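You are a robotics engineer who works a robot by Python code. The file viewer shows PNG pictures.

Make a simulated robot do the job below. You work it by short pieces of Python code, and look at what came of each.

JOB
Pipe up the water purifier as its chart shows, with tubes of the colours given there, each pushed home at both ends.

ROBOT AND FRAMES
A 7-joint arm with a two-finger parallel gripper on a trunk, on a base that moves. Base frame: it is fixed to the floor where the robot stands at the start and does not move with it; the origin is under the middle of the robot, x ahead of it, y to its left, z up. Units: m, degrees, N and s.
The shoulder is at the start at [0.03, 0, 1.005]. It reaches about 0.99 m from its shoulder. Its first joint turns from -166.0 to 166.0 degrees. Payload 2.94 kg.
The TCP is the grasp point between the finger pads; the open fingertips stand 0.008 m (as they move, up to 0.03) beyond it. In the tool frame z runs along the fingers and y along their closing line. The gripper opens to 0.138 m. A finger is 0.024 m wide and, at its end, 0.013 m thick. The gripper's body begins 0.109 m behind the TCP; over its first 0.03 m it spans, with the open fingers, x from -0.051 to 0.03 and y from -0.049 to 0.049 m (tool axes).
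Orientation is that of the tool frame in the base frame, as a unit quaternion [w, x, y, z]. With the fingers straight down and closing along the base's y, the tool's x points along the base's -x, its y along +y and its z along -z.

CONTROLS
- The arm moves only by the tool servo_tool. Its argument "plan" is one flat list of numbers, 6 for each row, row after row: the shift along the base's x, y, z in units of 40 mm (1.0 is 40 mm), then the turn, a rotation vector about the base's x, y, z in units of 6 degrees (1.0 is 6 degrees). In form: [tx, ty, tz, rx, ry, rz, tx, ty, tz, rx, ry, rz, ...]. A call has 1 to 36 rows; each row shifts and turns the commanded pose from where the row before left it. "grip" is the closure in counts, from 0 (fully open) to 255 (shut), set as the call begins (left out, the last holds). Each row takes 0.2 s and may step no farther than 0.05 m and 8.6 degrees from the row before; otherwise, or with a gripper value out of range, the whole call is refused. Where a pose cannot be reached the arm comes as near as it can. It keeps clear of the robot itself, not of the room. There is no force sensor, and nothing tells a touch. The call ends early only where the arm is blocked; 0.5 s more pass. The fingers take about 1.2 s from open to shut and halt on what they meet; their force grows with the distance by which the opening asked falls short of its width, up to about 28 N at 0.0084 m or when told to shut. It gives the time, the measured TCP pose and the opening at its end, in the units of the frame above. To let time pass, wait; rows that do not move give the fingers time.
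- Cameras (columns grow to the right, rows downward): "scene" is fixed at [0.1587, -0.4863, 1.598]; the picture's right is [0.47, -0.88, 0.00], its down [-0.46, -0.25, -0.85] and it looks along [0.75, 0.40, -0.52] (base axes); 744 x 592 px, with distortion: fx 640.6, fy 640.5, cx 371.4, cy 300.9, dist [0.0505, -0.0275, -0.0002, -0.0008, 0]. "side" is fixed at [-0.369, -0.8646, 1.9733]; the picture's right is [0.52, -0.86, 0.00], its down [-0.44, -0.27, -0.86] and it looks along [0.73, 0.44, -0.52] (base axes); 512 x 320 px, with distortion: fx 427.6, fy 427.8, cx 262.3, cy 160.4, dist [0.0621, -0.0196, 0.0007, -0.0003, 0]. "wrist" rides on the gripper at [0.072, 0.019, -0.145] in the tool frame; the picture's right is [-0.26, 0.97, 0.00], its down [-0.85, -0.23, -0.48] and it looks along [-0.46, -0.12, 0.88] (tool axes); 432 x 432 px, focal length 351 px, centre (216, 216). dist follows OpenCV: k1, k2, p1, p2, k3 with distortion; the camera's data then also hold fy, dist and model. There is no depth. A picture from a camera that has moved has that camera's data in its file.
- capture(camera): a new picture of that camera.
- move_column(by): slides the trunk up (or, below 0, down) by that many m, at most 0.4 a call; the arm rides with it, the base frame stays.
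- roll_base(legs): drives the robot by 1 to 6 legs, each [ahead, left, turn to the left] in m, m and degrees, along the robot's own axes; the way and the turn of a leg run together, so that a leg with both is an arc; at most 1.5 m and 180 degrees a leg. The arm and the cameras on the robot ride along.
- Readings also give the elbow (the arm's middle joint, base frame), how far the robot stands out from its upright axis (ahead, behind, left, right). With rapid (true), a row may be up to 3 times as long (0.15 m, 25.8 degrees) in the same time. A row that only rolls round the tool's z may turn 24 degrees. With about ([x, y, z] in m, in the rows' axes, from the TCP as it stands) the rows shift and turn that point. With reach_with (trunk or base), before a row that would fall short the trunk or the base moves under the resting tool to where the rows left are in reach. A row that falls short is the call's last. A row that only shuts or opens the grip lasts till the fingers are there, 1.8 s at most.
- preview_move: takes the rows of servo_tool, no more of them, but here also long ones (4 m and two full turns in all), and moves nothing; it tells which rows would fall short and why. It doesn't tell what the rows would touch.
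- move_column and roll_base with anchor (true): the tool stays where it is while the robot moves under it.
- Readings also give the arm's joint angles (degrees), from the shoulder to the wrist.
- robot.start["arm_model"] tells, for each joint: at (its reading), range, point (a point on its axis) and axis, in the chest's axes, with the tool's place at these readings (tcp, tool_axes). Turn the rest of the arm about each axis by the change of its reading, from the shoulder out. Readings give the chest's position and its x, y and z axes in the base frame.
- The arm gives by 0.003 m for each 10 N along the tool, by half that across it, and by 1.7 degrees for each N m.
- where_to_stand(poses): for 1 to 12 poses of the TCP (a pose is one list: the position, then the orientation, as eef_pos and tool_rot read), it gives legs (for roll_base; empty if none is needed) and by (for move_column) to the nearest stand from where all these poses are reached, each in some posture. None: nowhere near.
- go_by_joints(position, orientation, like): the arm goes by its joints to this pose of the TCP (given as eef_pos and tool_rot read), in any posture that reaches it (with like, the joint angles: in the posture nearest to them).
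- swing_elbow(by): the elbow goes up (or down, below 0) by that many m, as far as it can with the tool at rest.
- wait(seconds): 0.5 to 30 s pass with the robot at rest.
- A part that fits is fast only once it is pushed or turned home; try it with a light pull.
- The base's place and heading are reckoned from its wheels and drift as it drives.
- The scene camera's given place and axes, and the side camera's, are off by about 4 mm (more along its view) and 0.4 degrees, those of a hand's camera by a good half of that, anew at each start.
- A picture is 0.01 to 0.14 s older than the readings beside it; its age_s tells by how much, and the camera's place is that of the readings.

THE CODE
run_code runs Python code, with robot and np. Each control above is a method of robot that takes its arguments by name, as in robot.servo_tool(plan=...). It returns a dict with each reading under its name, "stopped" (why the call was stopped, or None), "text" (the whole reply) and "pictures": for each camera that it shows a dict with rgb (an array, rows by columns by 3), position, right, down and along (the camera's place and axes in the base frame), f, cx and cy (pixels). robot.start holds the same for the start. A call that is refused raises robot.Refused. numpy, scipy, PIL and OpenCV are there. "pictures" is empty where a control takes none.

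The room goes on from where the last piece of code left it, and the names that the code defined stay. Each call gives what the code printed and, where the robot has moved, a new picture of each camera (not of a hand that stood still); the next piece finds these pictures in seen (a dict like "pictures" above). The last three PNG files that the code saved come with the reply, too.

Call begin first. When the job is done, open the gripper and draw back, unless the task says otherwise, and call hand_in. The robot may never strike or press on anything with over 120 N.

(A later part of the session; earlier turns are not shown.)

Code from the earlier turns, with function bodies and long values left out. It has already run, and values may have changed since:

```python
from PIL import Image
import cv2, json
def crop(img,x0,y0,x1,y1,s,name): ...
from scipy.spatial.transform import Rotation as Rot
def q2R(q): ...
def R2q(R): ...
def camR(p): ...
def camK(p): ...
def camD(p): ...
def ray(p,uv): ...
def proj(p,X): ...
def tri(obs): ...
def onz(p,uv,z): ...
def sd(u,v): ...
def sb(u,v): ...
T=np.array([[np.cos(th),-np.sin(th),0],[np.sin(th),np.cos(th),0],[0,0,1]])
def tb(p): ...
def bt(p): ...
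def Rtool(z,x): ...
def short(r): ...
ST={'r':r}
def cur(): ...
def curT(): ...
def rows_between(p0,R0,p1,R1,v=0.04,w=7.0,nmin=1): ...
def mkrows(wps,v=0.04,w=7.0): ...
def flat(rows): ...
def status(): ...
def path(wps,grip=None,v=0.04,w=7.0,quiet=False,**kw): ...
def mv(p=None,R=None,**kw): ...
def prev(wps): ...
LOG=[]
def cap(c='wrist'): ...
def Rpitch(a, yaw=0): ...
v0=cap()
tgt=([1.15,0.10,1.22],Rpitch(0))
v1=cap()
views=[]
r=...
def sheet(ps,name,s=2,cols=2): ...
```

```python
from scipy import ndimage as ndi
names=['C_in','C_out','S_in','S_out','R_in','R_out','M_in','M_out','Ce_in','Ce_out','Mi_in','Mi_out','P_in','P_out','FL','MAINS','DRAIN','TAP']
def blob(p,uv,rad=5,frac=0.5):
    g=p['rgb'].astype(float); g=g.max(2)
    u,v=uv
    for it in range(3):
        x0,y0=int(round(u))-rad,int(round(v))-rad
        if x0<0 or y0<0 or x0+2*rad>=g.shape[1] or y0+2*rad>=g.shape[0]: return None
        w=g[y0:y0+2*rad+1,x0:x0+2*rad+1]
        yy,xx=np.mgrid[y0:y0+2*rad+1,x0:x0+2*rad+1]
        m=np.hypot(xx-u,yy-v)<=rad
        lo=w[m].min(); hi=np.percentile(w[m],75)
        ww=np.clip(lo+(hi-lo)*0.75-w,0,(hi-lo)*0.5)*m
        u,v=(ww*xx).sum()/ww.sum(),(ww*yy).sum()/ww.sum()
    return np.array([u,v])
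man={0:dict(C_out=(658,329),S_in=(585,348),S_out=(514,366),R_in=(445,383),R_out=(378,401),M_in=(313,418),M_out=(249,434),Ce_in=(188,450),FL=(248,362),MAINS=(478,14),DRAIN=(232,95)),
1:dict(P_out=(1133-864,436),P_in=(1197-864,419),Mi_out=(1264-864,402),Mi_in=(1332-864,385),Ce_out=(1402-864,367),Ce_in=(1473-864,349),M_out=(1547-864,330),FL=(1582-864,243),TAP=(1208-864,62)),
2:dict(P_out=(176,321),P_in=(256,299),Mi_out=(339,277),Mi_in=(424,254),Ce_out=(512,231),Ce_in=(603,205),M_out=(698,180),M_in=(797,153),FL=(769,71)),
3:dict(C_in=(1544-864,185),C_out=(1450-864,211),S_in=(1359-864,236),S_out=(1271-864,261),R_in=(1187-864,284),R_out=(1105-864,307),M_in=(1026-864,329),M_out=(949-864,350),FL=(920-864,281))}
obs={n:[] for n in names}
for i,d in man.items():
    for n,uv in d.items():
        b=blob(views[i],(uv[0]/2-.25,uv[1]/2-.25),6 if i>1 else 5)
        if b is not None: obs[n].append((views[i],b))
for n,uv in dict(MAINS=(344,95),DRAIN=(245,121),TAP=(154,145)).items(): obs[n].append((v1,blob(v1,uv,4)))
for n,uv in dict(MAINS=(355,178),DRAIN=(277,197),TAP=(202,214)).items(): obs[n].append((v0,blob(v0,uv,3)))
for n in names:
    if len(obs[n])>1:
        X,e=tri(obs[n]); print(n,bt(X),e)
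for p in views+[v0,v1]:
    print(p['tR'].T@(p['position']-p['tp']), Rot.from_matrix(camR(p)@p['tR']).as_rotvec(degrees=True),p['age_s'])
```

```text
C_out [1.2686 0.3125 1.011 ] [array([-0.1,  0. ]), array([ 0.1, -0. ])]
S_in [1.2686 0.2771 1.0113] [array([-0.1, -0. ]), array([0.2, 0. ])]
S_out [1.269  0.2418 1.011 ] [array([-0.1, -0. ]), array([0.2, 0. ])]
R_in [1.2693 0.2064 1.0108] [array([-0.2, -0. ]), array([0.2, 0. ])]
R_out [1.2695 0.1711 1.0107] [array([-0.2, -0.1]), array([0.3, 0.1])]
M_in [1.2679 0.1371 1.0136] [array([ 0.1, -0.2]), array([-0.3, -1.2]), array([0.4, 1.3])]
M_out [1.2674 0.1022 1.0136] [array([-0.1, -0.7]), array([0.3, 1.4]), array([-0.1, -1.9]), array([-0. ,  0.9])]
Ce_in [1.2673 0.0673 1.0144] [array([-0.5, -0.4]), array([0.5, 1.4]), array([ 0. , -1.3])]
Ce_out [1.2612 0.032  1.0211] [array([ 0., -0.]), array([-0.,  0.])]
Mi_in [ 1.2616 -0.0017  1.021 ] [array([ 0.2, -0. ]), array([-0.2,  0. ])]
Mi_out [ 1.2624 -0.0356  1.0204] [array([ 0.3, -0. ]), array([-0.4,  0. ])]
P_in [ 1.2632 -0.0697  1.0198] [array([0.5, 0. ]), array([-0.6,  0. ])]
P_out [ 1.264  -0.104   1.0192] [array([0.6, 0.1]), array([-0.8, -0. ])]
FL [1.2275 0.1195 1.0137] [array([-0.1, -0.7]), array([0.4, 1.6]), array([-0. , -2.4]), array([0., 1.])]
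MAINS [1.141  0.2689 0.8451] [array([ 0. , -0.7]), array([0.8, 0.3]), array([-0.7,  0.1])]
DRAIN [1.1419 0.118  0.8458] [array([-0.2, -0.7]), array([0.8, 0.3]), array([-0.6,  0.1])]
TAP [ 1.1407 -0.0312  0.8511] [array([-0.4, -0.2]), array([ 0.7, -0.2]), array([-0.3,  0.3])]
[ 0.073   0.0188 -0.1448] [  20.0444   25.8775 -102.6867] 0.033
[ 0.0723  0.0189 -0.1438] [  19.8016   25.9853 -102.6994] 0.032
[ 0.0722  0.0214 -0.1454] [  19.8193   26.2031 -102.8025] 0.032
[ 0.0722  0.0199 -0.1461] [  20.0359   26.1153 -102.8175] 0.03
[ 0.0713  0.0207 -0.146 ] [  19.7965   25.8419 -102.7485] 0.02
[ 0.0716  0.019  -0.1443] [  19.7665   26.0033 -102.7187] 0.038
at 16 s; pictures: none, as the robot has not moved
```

```python
ST['cmd']=cur()
def cmdT(): p,R=ST['cmd']; return T.T@p,T.T@R
def mkrows(wps,v=0.04,w=7.0):
    p,R=ST['cmd']; rows=[]
    for wp in wps:
        p1=tb(wp[0]) if wp[0] is not None else p; R1=T@wp[1] if wp[1] is not None else R
        rows+=rows_between(p,R,p1,R1,wp[2] if len(wp)>2 else v,w); p,R=p1,R1
    return rows
def apply_rows(rows):
    p,R=ST['cmd']
    for r_ in rows:
        p=p+np.array(r_[:3])*0.04; R=Rot.from_rotvec(np.array(r_[3:])*6,degrees=True).as_matrix()@R
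    ST['cmd']=(p,R)
def err():
    p,R=curT(); pc,Rc=cmdT(); return (p-pc)*1000,Rot.from_matrix(R@Rc.T).as_rotvec(degrees=True)
def status():
    p,R=cmdT(); r=ST['r']; e=err()
    print('t',r['time'],'cmd',p,'z',R[:,2].round(2),'err',e[0].round(1),e[1].round(1),'w',r['gripper_width'],'J',np.round(r['joint angles']).astype(int),'trunk',round(r['chest position'][2],3),r['stopped'] or '')
def path(wps,grip=None,v=0.04,w=7.0,quiet=False,**kw):
    rows=mkrows(wps,v,w)
    for i in range(0,len(rows),36):
        a=dict(plan=flat(rows[i:i+36]),**kw)
        if grip is not None: a['grip']=int(grip)
        r=robot.servo_tool(**a); ST['r']=r; apply_rows(rows[i:i+36])
        if r['stopped'] or 'out of reach' in r['text']:
            print('STOPPED',r['text']); ST['cmd']=cur(); raise RuntimeError('stopped')
    if not quiet: status()
    return r
def cap(c='wrist'):
    r=robot.capture(camera=c); p=dict(r['pictures'][c])
    p['tp'],p['tR']=cur(); p['cp'],p['cR']=ST['cmd']; p['w']=ST['r']['gripper_width']; p['cam']=c; p['id']=len(LOG); LOG.append(p); return p
cal=[]
tg=[([1.15,0.22,1.13],Rpitch(10,15)),([1.12,0.12,1.14],Rpitch(0,15)),([1.15,0.0,1.13],Rpitch(10,15)),([1.12,0.02,1.14],Rpitch(5,-30)),([1.12,0.2,1.14],Rpitch(5,50)),
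    ([1.12,0.12,1.12],Rpitch(5,-50)),([1.18,0.2,1.08],Rpitch(40,0)),([1.2,0.12,1.07],Rpitch(45,0)),([1.18,0.02,1.08],Rpitch(40,0)),([1.1,0.12,1.1],Rpitch(30,0))]
for p,R in tg:
    mv(p,R); cal.append(cap())
sheet(cal,'a.png',1,4)
```

```text
t 17.2 cmd [1.15 0.22 1.13] z [ 0.17  0.04 -0.98] err [-0.4  1.5  1.6] [0.7 0.2 0.3] w 0.1382 J [-8 41  1 60  1 69 -6] trunk 1.183 
t 18.3 cmd [1.12 0.12 1.14] z [-0. -0. -1.] err [-0.8  1.8  1.6] [ 0.4 -0.   0.4] w 0.1382 J [ -1  42   0  56   0  82 -14] trunk 1.183 
t 19.5 cmd [1.15 0.   1.13] z [ 0.17  0.04 -0.98] err [-1.5  1.1  2. ] [0.4 0.2 0.3] w 0.1382 J [ 12  42   1  59   4  71 -27] trunk 1.183 
t 21.5 cmd [1.12 0.02 1.14] z [ 0.08 -0.04 -1.  ] err [-1.1  0.9  0.4] [ 0.4 -0.2  0.2] w 0.1382 J [  2  39 -10  62   5  74  20] trunk 1.183 
t 24.4 cmd [1.12 0.2  1.14] z [ 0.06  0.07 -1.  ] err [-1.1  1.   1.6] [0.1 0.6 0.4] w 0.1382 J [ -2  41   9  59  -2  78 -40] trunk 1.183 
t 27.8 cmd [1.12 0.12 1.12] z [ 0.06 -0.07 -1.  ] err [-0.2  1.5  2.4] [ 0.2 -0.2 -0.2] w 0.1382 J [-10  40 -14  64   5  74  49] trunk 1.183 
t 30.0 cmd [1.18 0.2  1.08] z [ 0.64  0.   -0.77] err [-1.6  3.4  2.6] [-0.1 -0.1  0.5] w 0.1382 J [-17  31  -9  96 -12  14  22] trunk 1.183 
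t 31.0 cmd [1.2  0.12 1.07] z [ 0.71 -0.   -0.71] err [-2.   3.7  3.6] [0.1 0.1 0.5] w 0.1382 J [ -2  32   0  99 -13   4  14] trunk 1.183 
t 32.1 cmd [1.18 0.02 1.08] z [ 0.64 -0.   -0.77] err [-0.5  3.3  2.8] [0.2 0.2 0.3] w 0.1382 J [ 24  32  20  97 -12  14   0] trunk 1.183 
t 33.4 cmd [1.1  0.12 1.1 ] z [ 0.5  -0.   -0.87] err [-0.9  0.3  1.3] [ 0.3  0.1 -0. ] w 0.1382 J [ 10  20  14 105 -13  26  13] trunk 1.183
at 33 s; pictures: scene, wrist, side, a.png
```

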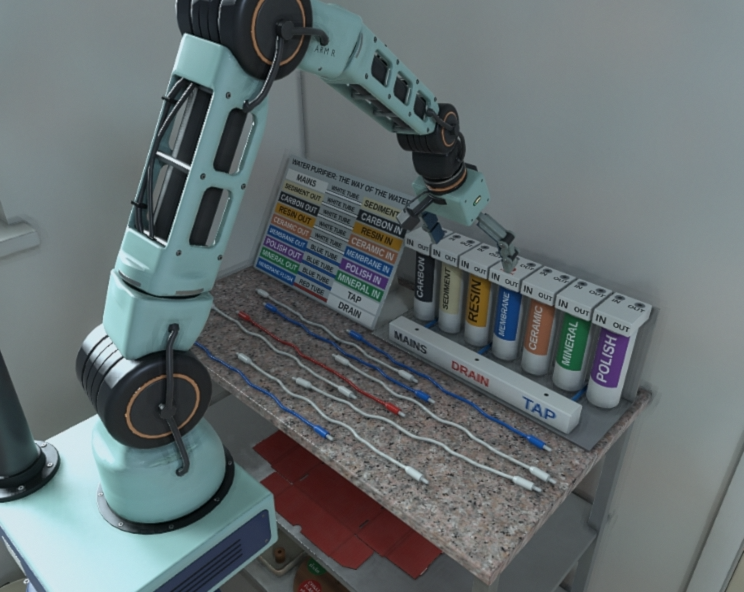

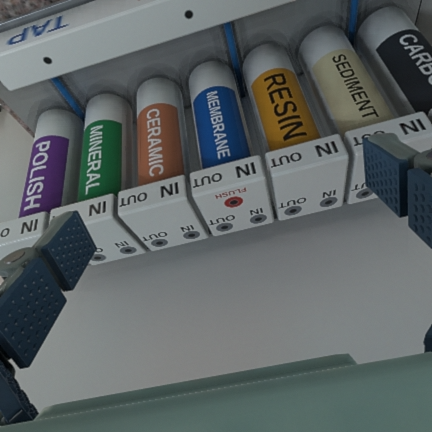

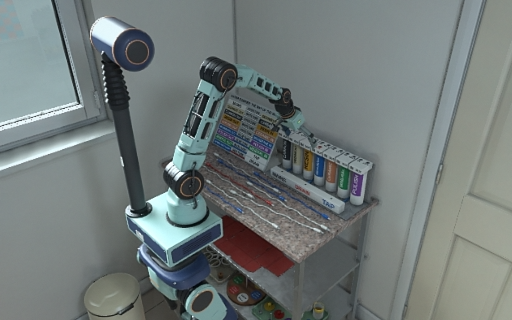

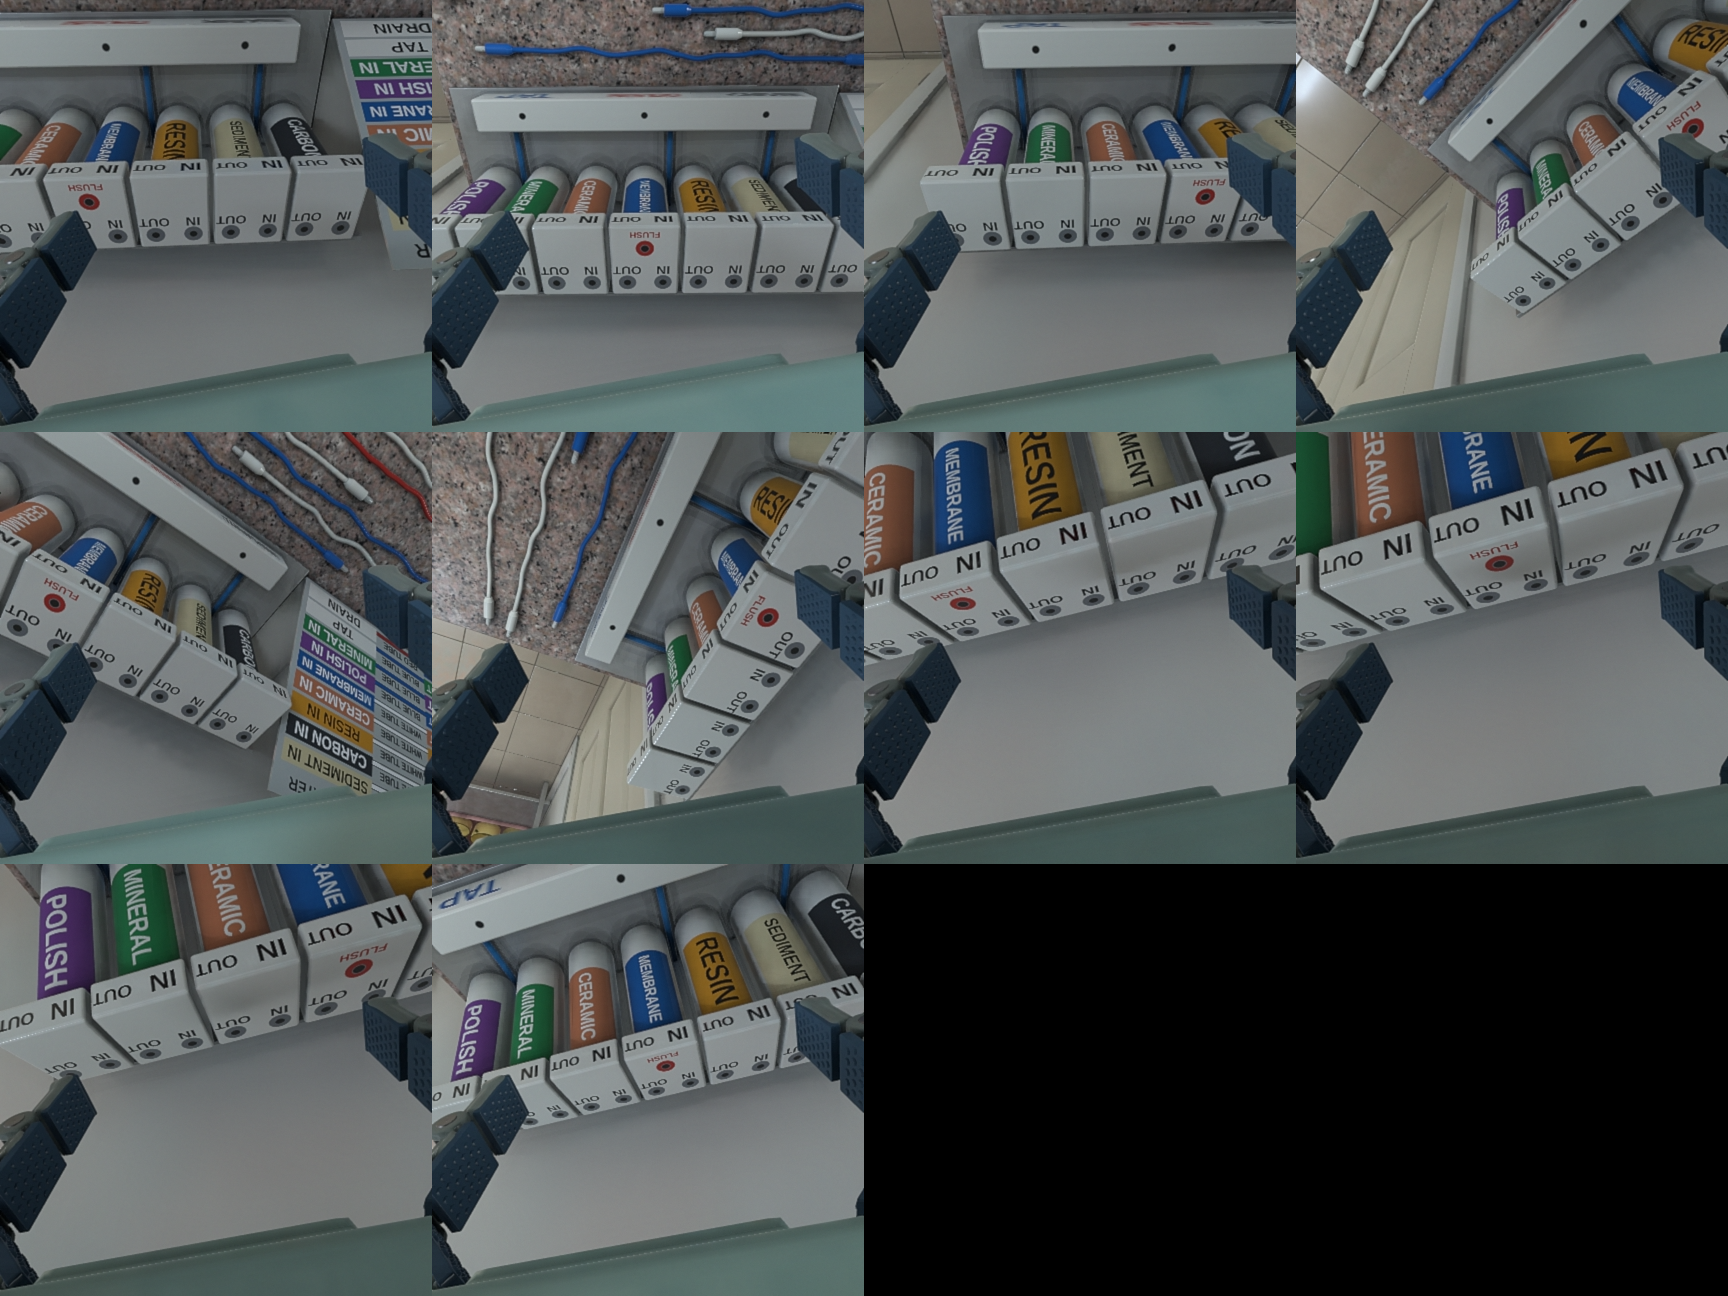

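```python
from scipy.optimize import least_squares
def portmodel(q):
    # q: U0,V0,z,yaw,spacing,flush du, bar du, bar dz, bar spacing, bar dv
    Rz=Rot.from_euler('z',q[3],degrees=True).as_matrix(); o=np.array(q[:3]); d={}
    for i,n in enumerate(names[:14]): d[n]=o+Rz@np.array([0,(6.5-i)*q[4],0])
    d['FL']=o+Rz@np.array([q[5],0,0])
    for k,n in zip((1,0,-1),names[15:]): d[n]=o+Rz@np.array([q[6],q[9]+k*q[8],q[7]])
    return d
q0=np.array([1.267,0.1195,1.0135,0,0.035,-0.04,-0.126,-0.168,0.15,0.0])
PORT=portmodel(q0)
def fingermask():
    m=np.zeros((432,432),np.uint8)
    cv2.fillPoly(m,[np.array([(0,250),(40,230),(58,205),(84,203),(104,248),(72,305),(35,375),(45,398),(350,345),(365,355),(432,330),(432,432),(0,432)])],1)
    cv2.fillPoly(m,[np.array([(355,128),(400,125),(432,140),(432,260),(355,195)])],1); return m
FM=fingermask()
def detect(p,PORT,mask=None,maxd=6,skip=()):
    out={}
    for n,X in PORT.items():
        if n in skip: continue
        uv=proj(p,tb(X)); dist=np.linalg.norm(tb(X)-p['position'])
        if (tb(X)-p['position'])@p['along']<0.05: continue
        rad=int(np.clip(round(351*0.0065/dist*0.75),4,8))
        if not(rad+2<uv[0]<429-rad and rad+2<uv[1]<429-rad): continue
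        if mask is not None and mask[int(uv[1]),int(uv[0])]: continue
        g=ndi.gaussian_filter(p['rgb'].astype(float).max(2),1.2)
        x0,y0=max(0,int(uv[0])-maxd),max(0,int(uv[1])-maxd); w=g[y0:y0+2*maxd+1,x0:x0+2*maxd+1]
        iy,ix=np.unravel_index(w.argmin(),w.shape)
        b=blob(p,(x0+ix,y0+iy),rad)
        if b is not None and np.linalg.norm(b-uv)<maxd+1: out[n]=b
    return out
allv=views+[v1]+cal
dets=[detect(p,PORT,FM,4) for p in allv]
def campose(p,mount,d):
    R=camR(p).T; pos=np.array(p['position'])
    pos=pos+R@mount[:3]; R=R@Rot.from_rotvec(mount[3:6],degrees=True).as_matrix()
    return pos+d[:3], Rot.from_rotvec(d[3:6],degrees=True).as_matrix()@R
def pj(pos,R,X,f=350.6,c=(216,216)):
    Xc=(X-pos)@R; return Xc[...,:2]/Xc[...,2:]*f+np.array(c)
def res(x,full=False):
    q=x[:10];mount=x[10:16];P=portmodel(q);o=[];per=[]
    for i,(p,dt) in enumerate(zip(allv,dets)):
        d=x[16+6*i:22+6*i]; pos,R=campose(p,mount,d)
        e=np.array([pj(pos,R,tb(P[n]),c=(215.5,215.5))-uv for n,uv in dt.items()]); per.append(e)
        o+=list(e.ravel()/0.2)+list(d[:3]/0.0007)+list(d[3:]/0.12)
    o+=list(mount[:3]/0.002)+list(mount[3:]/0.25)
    return per if full else np.array(o)
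x0=np.r_[q0,np.zeros(6+6*len(allv))]
sol=least_squares(res,x0,loss='soft_l1',x_scale='jac')
print(sol.x[:10].round(5),sol.x[10:16])
for i,e in enumerate(res(sol.x,True)): print(i,len(e),np.sqrt((e**2).mean()).round(2),np.abs(e).max().round(2),(sol.x[16+6*i:19+6*i]*1000).round(1),sol.x[19+6*i:22+6*i].round(2))
```

```text
[ 1.2686  0.1178  1.0149  0.5401  0.035  -0.04   -0.1256 -0.1648  0.1498  0.    ] [-0.0024  0.0011 -0.0004 -0.125   0.1197 -0.0921]
0 9 0.04 0.08 [-0.4  0.1 -0.3] [ 0.01  0.1  -0.01]
1 9 0.04 0.07 [ 0.6 -0.4  0.6] [ 0.   -0.07 -0.08]
2 9 0.12 0.42 [-0.2 -0.1 -0.3] [ 0.02  0.07 -0.01]
3 9 0.05 0.11 [ 0.3 -0.   0.1] [-0.05 -0.01  0.06]
4 15 0.04 0.07 [ 0.3  0.3 -0.4] [ 0.06 -0.03  0.03]
5 10 0.04 0.09 [-0.  -1.   0.1] [-0.06  0.   -0.03]
6 14 0.04 0.09 [-0.1  0.1  0.2] [ 0.03 -0.05 -0.08]
7 11 0.03 0.06 [-0.2 -0.  -0.3] [ 0.03  0.06 -0.05]
8 7 0.04 0.08 [ 0.4 -0.4 -0.8] [-0.06 -0.04  0.05]
9 9 0.04 0.1 [0.1 0.3 0.1] [-0.01 -0.02  0.04]
10 10 0.04 0.08 [-0.2  0.9  0.4] [ 0.   -0.01  0.06]
11 9 0.05 0.1 [ 0.4 -0.5  0.2] [-0.04 -0.03 -0.01]
12 10 0.06 0.15 [-0.9  0.1 -0. ] [-0.01  0.02  0.05]
13 8 0.04 0.08 [ 0.4 -0.3  0. ] [ 0.   -0.03 -0.07]
14 10 0.04 0.1 [-0.8  1.1  0.3] [0.02 0.05 0.03]
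at 33 s; pictures: none, as the robot has not moved
```

```python
MOUNT=sol.x[10:16].copy()
Pb={n:tb(X) for n,X in portmodel(sol.x[:10]).items()}
th=np.radians(-15.25+sol.x[3]); T=np.array([[np.cos(th),-np.sin(th),0],[np.sin(th),np.cos(th),0],[0,0,1]])
PORT={n:bt(X) for n,X in Pb.items()}
for n in names: print(n,PORT[n])
# nominal camera in tool
cp=np.mean([p['tR'].T@(p['position']-p['tp']) for p in allv+[v0]],0); cR=Rot.from_matrix([p['tR'].T@camR(p).T for p in allv+[v0]]).mean().as_matrix()
print(cp,cR.T)
CR=cR@Rot.from_rotvec(MOUNT[3:],degrees=True).as_matrix(); CP=np.array([0.072,0.019,-0.145])+cR@MOUNT[:3]
print(CP,CR.T)
# command offset
eo=np.array([p['tp']-p['cp'] for p in cal]).mean(0); er=Rot.from_matrix([p['tR']@p['cR'].T for p in cal]).mean()
print(eo,er.as_rotvec(degrees=True))
ST['cmd']=(ST['cmd'][0]+eo, er.as_matrix()@ST['cmd'][1])
def Rpick(d,beta=45):
    # d: unit direction of plug tip (table frame), tool comes from above, camera on tip side
    d=np.array(d,float); d/=np.linalg.norm(d); up=np.array([0,0,1.]); n=up-d*(d@up); n/=np.linalg.norm(n)
    b=np.radians(beta); return Rtool(d*np.cos(b)-n*np.sin(b), d*np.sin(b)+n*np.cos(b))
prev([([1.0,0.1,1.1],Rpitch(0,90)),([0.98,0.0,0.98],Rpick([0,-1,0]))])
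```

```text
C_in [1.2697 0.3331 1.0149]
C_out [1.2697 0.2981 1.0149]
S_in [1.2697 0.2632 1.0149]
S_out [1.2697 0.2282 1.0149]
R_in [1.2697 0.1933 1.0149]
R_out [1.2697 0.1583 1.0149]
M_in [1.2697 0.1234 1.0149]
M_out [1.2697 0.0884 1.0149]
Ce_in [1.2697 0.0535 1.0149]
Ce_out [1.2697 0.0185 1.0149]
Mi_in [ 1.2697 -0.0165  1.0149]
Mi_out [ 1.2697 -0.0514  1.0149]
P_in [ 1.2697 -0.0864  1.0149]
P_out [ 1.2697 -0.1213  1.0149]
FL [1.2296 0.1059 1.0149]
MAINS [1.144  0.2557 0.8501]
DRAIN [1.144  0.1059 0.8501]
TAP [ 1.144  -0.0439  0.8501]
[ 0.0721  0.0193 -0.1452] [[-0.2619  0.9651  0.    ]
 [-0.8488 -0.2303 -0.4758]
 [-0.4592 -0.1247  0.8795]]
[ 0.0718  0.0165 -0.1458] [[-0.2596  0.9657 -0.001 ]
 [-0.8482 -0.2285 -0.4778]
 [-0.4616 -0.1231  0.8785]]
[-0.0005  0.0021  0.002 ] [0.2751 0.0027 0.2686]
every row is in reach
at 33 s; pictures: scene, wrist, side
```

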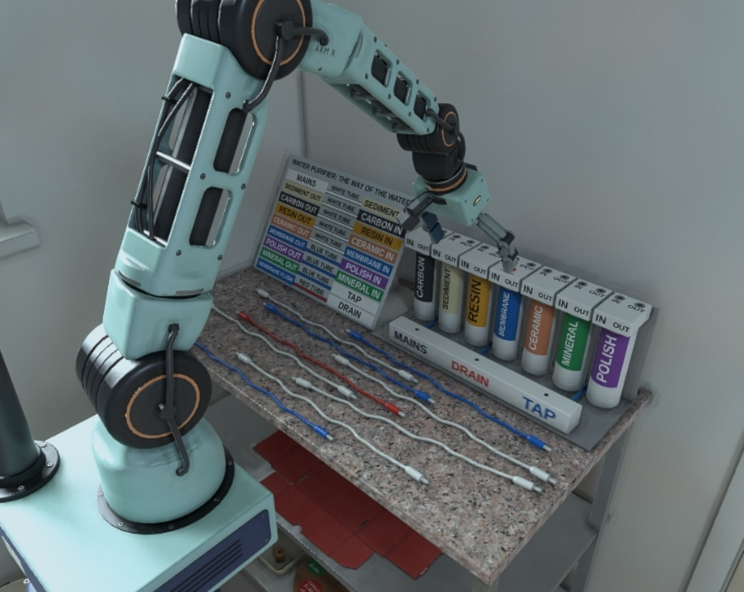

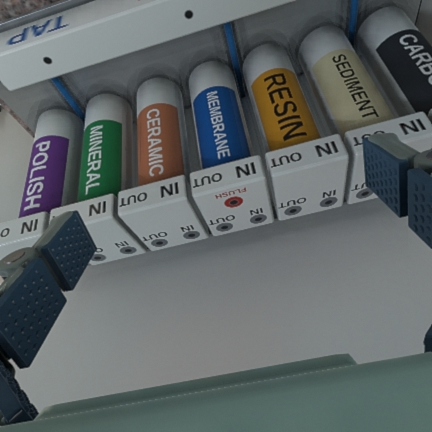

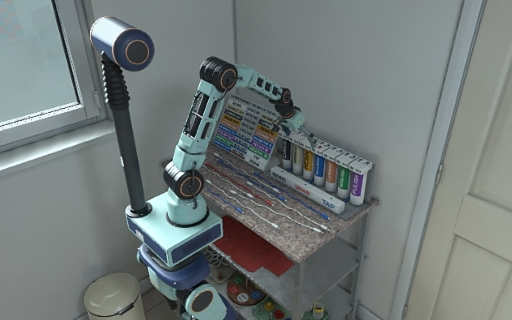

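```python
def fixcam(p):
    # returns picture dict in TABLE frame with the calibrated mount
    q=dict(p)
    if p['cam']=='wrist':
        pos,R=campose(p,MOUNT,np.zeros(6))
        pos2=p['tp']+p['tR']@CP; R2=p['tR']@CR
        pos=0.5*(pos+pos2); R=Rot.from_matrix([R,R2]).mean(weights=[0.65,0.35]).as_matrix()
        q['cx']=q['cy']=215.5
    else:
        pos,R=np.array(p['position']),camR(p).T
        if p['cam'] in FIX:
            pos,R=FIX[p['cam']][0],FIX[p['cam']][1]; pos=T@pos; R=T@R
    setpose(q,T.T@pos,T.T@R); return q
def setpose(q,pos,R):
    q['position']=pos; q['right'],q['down'],q['along']=R.T
    if q['cam']=='wrist':
        q['TR']=R@CR.T; q['TP']=pos-q['TR']@CP
FIX={}
def see(c='wrist'):
    q=fixcam(cap(c)); LOG[-1]=q; return q
path([([1.0,0.1,1.1],Rpitch(0,90)),([0.98,0.0,0.95],Rpick([0,-1,0]))]); s1=see()
mv([0.98,0.22,0.95]); s2=see()
mv([0.98,0.45,0.95]); s3=see()
sheet([s1,s2],'a.png'); sheet([s3],'b.png',2,1)
```

```text
t 37.9 cmd [0.98 0.   0.95] z [-0.   -0.71 -0.71] err [-1.  -0.6  0.9] [-0.3 -0.  -0.1] w 0.1382 J [  0  45  15 104 -64  65 -33] trunk 1.184 
t 39.6 cmd [0.98 0.22 0.95] z [-0.   -0.71 -0.71] err [-1.   0.   0.4] [-0.2  0.  -0.2] w 0.1382 J [-18  55  23  84 -53  85 -27] trunk 1.184 
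STOPPED time: 41.4
eef_pos: [1.0568, 0.1738, 0.952]
tool_rot: [-0.302, -0.564, 0.732, -0.235]
gripper_width: 0.1382
joint angles: [-46.2, 86.5, 17.5, 12.6, -48.0, 115.4, -44.7]
elbow: [0.8136, 0.1623, 1.1626]
out of reach, approached as far as the arm can: row 6 (row 6: joint 6 at its end (1 is at the shoulder); short by 0.015 m and 0.0 degrees)
joints allow a turn about the tool's z of: [220.0, -130.0]
trunk travel left (down, up): [-0.405, 0.049]
robot x, y, heading: [0.481, -0.023, -15.0]
stands out: [0.599, 0.283, 0.59, 0.283]
chest position: [0.4804, -0.0232, 1.1763]
chest axes: [[0.9669, -0.2551, 0.0], [0.2551, 0.9669, 0.0002], [0.0, -0.0002, 1.0]]
Traceback (most recent call last):
  File "code12", line 24, in <module>
    mv([0.98,0.45,0.95]); s3=see()
    ~~^^^^^^^^^^^^^^^^^^
  File "code6", line 31, in mv
    def mv(p=None,R=None,**kw): return path([(p,R)],**kw)
                                       ~~~~^^^^^^^^^^^^^^
  File "code9", line 27, in path
    print('STOPPED',r['text']); ST['cmd']=cur(); raise RuntimeError('stopped')
                                                 ^^^^^^^^^^^^^^^^^^^^^^^^^^^^^
RuntimeError: stopped
at 41 s; pictures: scene, wrist, side
```

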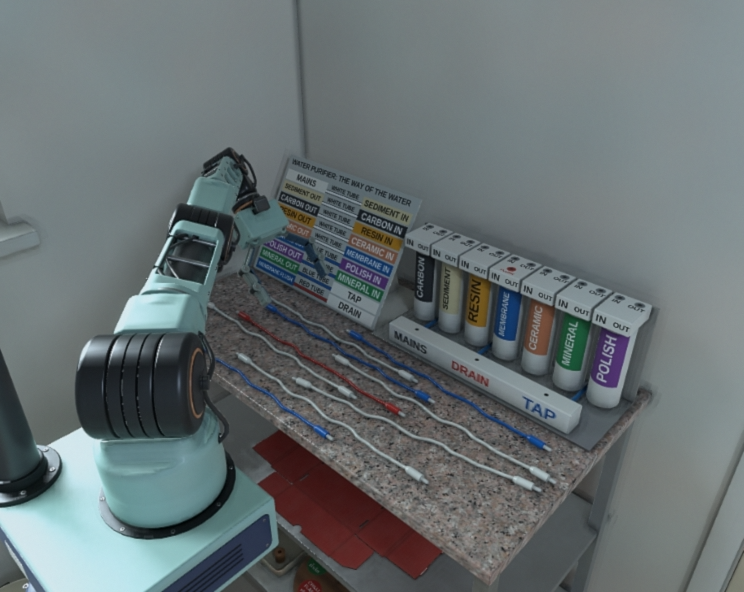

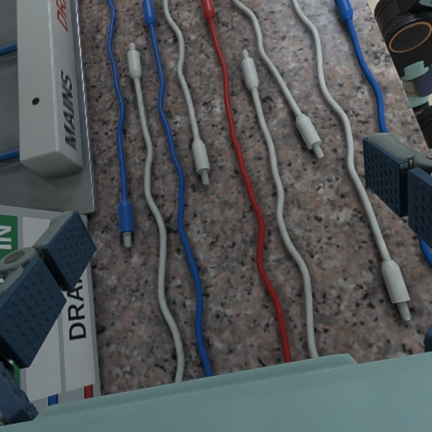

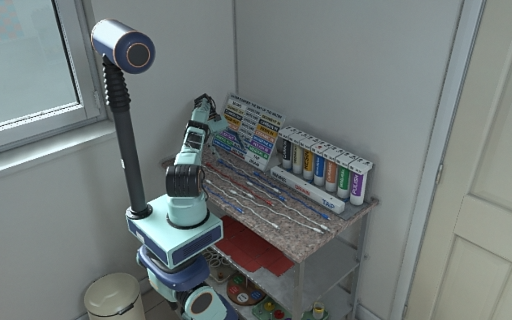

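```python
def path(wps,grip=None,v=0.04,w=7.0,quiet=False,check=True,**kw):
    rows=mkrows(wps,v,w)
    for i in range(0,len(rows),36):
        if check:
            t=robot.preview_move(plan=flat(rows[i:i+36]))['text']
            if 'every row is in reach' not in t: print(t); raise RuntimeError('preview')
        a=dict(plan=flat(rows[i:i+36]),**kw)
        if grip is not None: a['grip']=int(grip)
        r=robot.servo_tool(**a); ST['r']=r; apply_rows(rows[i:i+36])
        if r['stopped'] or 'out of reach' in r['text']:
            print('STOPPED',r['text']); ST['cmd']=cur(); raise RuntimeError('stopped')
    if not quiet: status()
    return r
s3=see()
mv([0.98,0.12,0.92],Rpick([0,-1,0])); s4=see()
sift=cv2.SIFT_create(contrastThreshold=0.02)
def match(a,b):
    out=[]
    ka,da=sift.detectAndCompute(cv2.resize(cv2.cvtColor(a['rgb'],cv2.COLOR_RGB2GRAY),None,fx=1,fy=1),(1-FM)*255)
    kb,db=sift.detectAndCompute(cv2.cvtColor(b['rgb'],cv2.COLOR_RGB2GRAY),(1-FM)*255)
    for m,n in cv2.BFMatcher().knnMatch(da,db,k=2):
        if m.distance<0.7*n.distance:
            X,e=tri([(a,ka[m.queryIdx].pt),(b,kb[m.trainIdx].pt)])
            if np.abs(e).max()<2: out.append(X)
    return np.array(out)
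for a,b in [(s1,s2),(s2,s3),(s1,s4),(s2,s4)]:
    X=match(a,b); print(len(X),np.percentile(X[:,2],[10,25,50,75,90]))
sheet([s1,s2],'a.png'); sheet([s4],'b.png',3,1)
```

```text
t 43.9 cmd [0.98 0.12 0.92] z [ 0.   -0.71 -0.71] err [ 1.4 -0.9 -1.7] [ 0.3 -0.1  0.1] w 0.1382 J [-15  52  12  95 -54  70 -29] trunk 1.184 
398 [0.7976 0.7979 0.7982 0.7985 0.7988]
250 [0.7977 0.7979 0.7981 0.7983 0.7985]
973 [0.7952 0.7956 0.7958 0.7961 0.7963]
982 [0.8008 0.8014 0.8019 0.8026 0.8033]
at 44 s; pictures: scene, wrist, side, a.png, b.png
```

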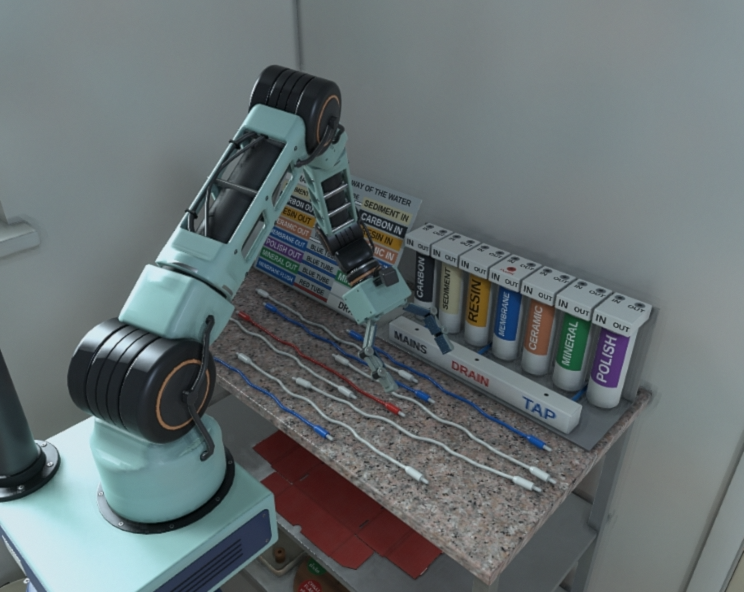

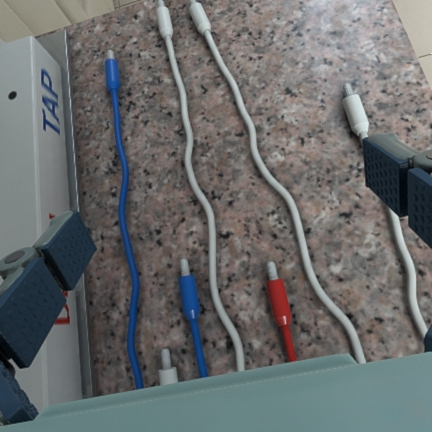

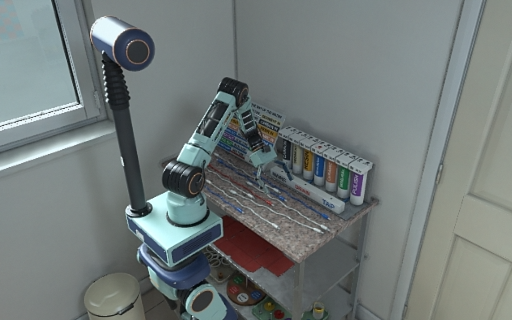

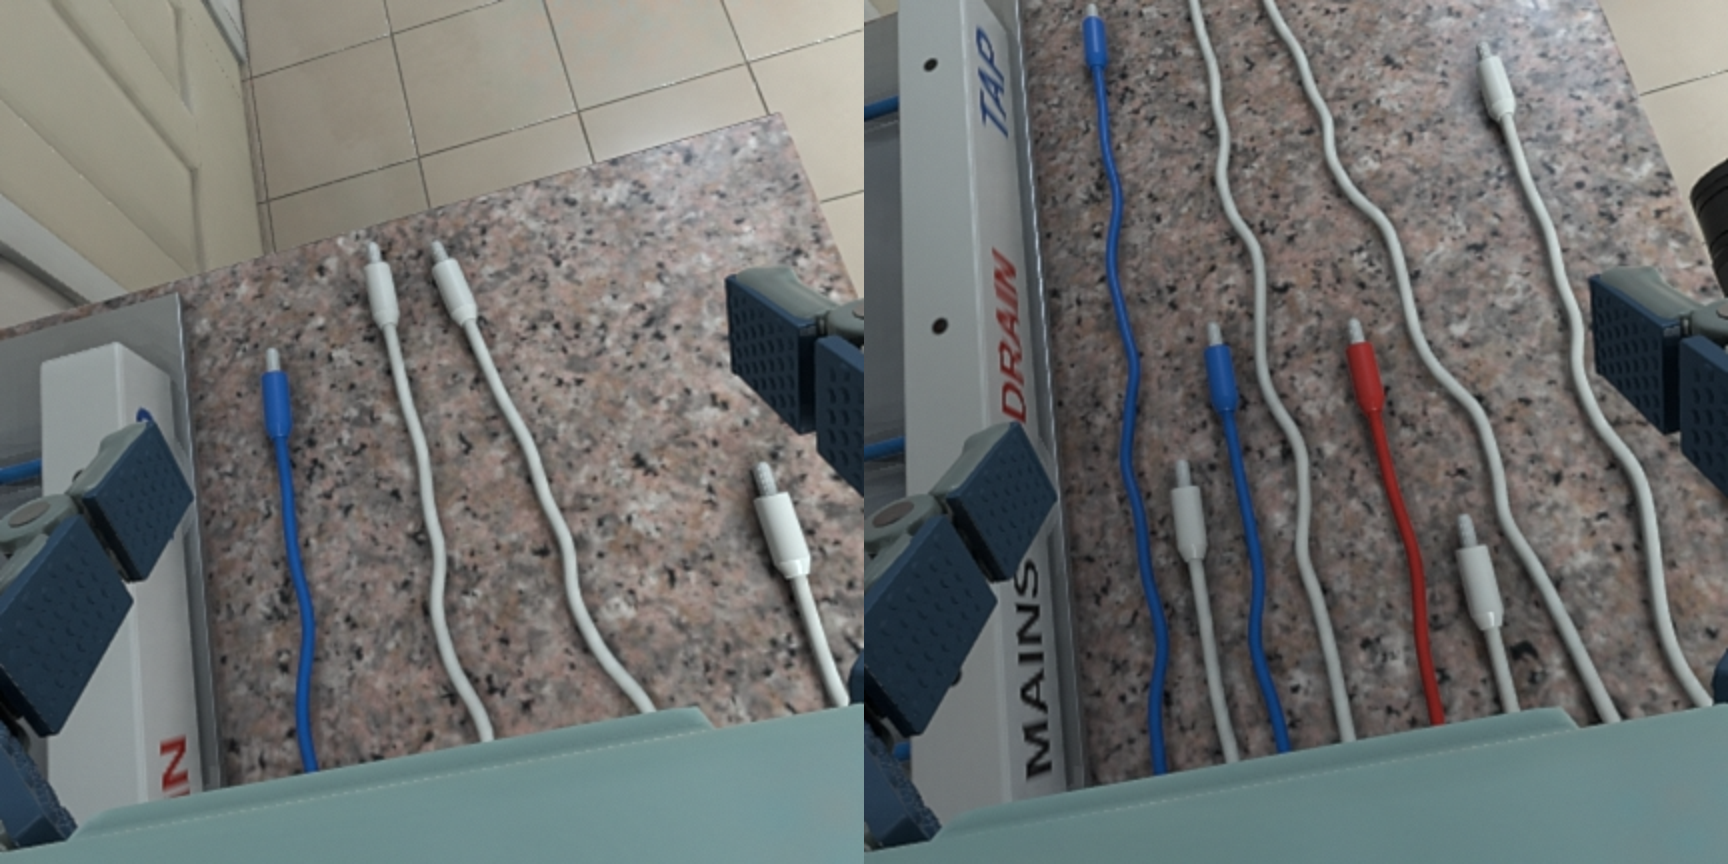

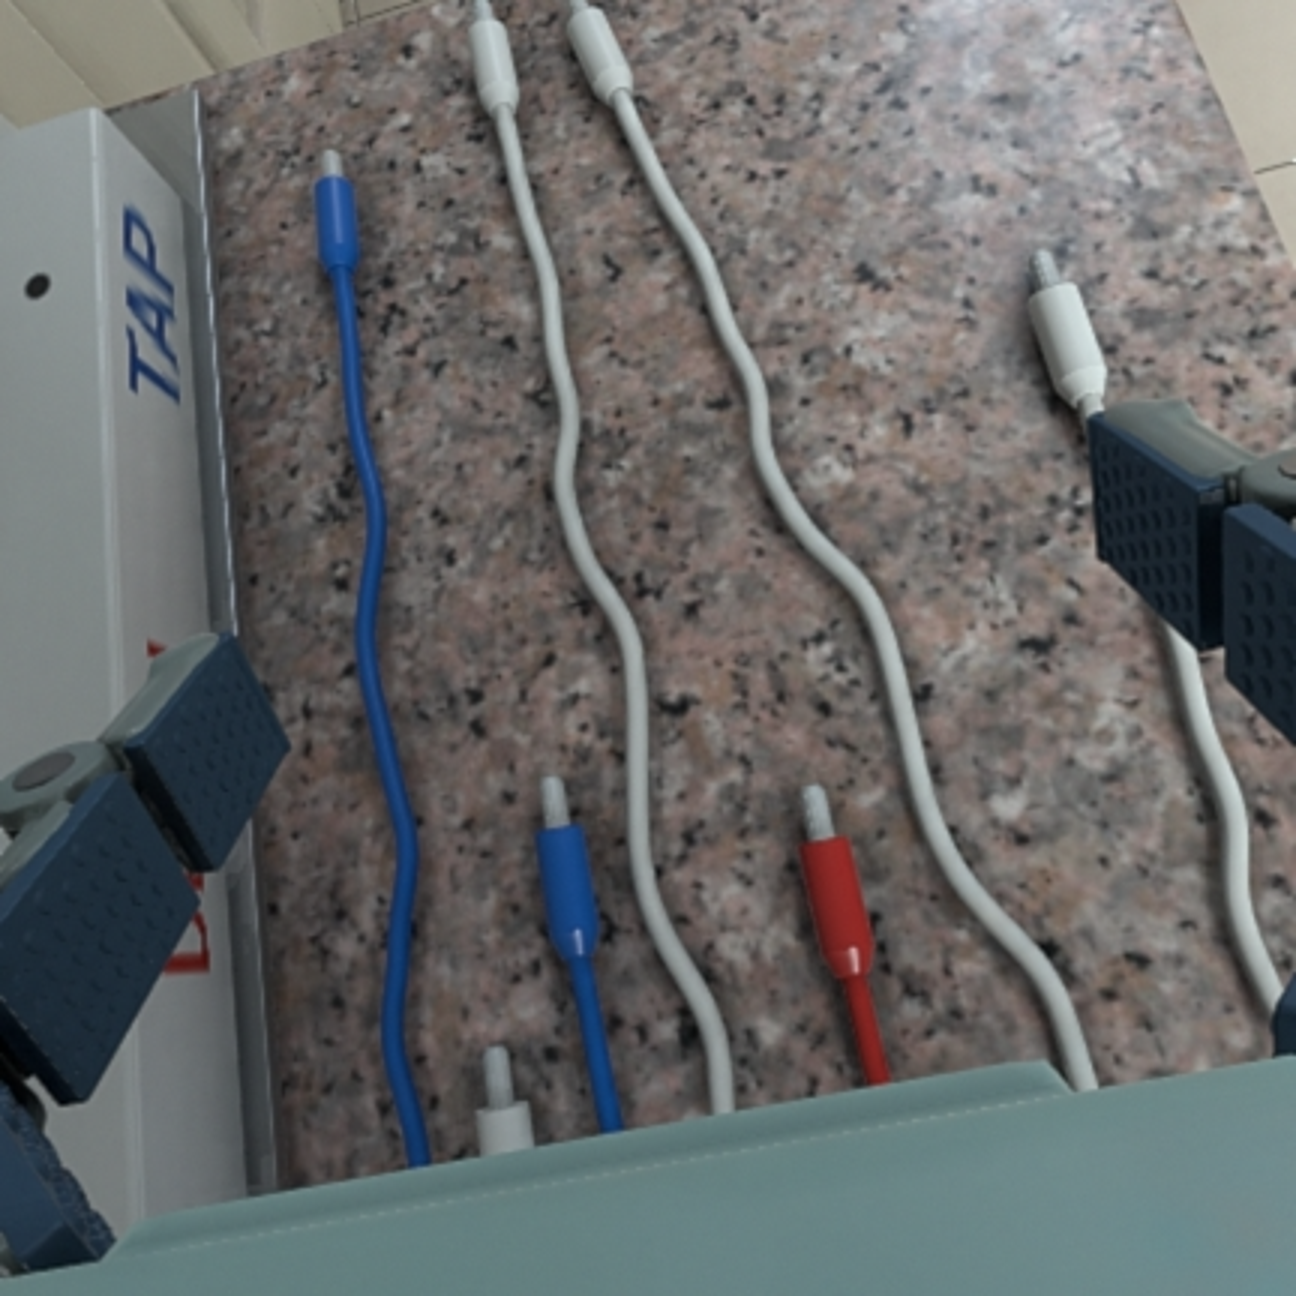

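```python
ZT=0.7985
def u3(a,s=3): return (a[0]/s-0.5+0.5/s,a[1]/s-0.5+0.5/s)
pts=[onz(s4,u3(a),ZT+0.007) for a in [(814,785),(826,842),(843,945),(852,978),(803,847),(850,838),(807,818),(831,813),(858,1040),(880,1036)]]
print(np.round([np.linalg.norm(pts[i]-pts[j])*1000 for i,j in [(0,1),(1,2),(2,3),(4,5),(6,7),(8,9)]],1))
def grip(g,n=1):
    r=robot.servo_tool(plan=[0.0]*6*n,grip=int(g)); ST['r']=r; print('grip',g,'w',r['gripper_width'],r['stopped'] or ''); return r['gripper_width']
mv([0.98,0.12,0.95])
G={}
for g in (190,205,220,232):
    grip(g); G[g]=see()
sheet(list(G.values()),'a.png',2,2)
```

```text
[14.3 24.7  7.8 11.7  6.1  5.2]
t 44.6 cmd [0.98 0.12 0.95] z [ 0.   -0.71 -0.71] err [0.5 0.1 0.2] [ 0.1 -0.2  0.3] w 0.1382 J [-13  48  15  96 -54  73 -31] trunk 1.184 
grip 190 w 0.0347 
grip 205 w 0.027 
grip 220 w 0.0186 
grip 232 w 0.0127
at 48 s; pictures: scene, wrist, side, a.png
```

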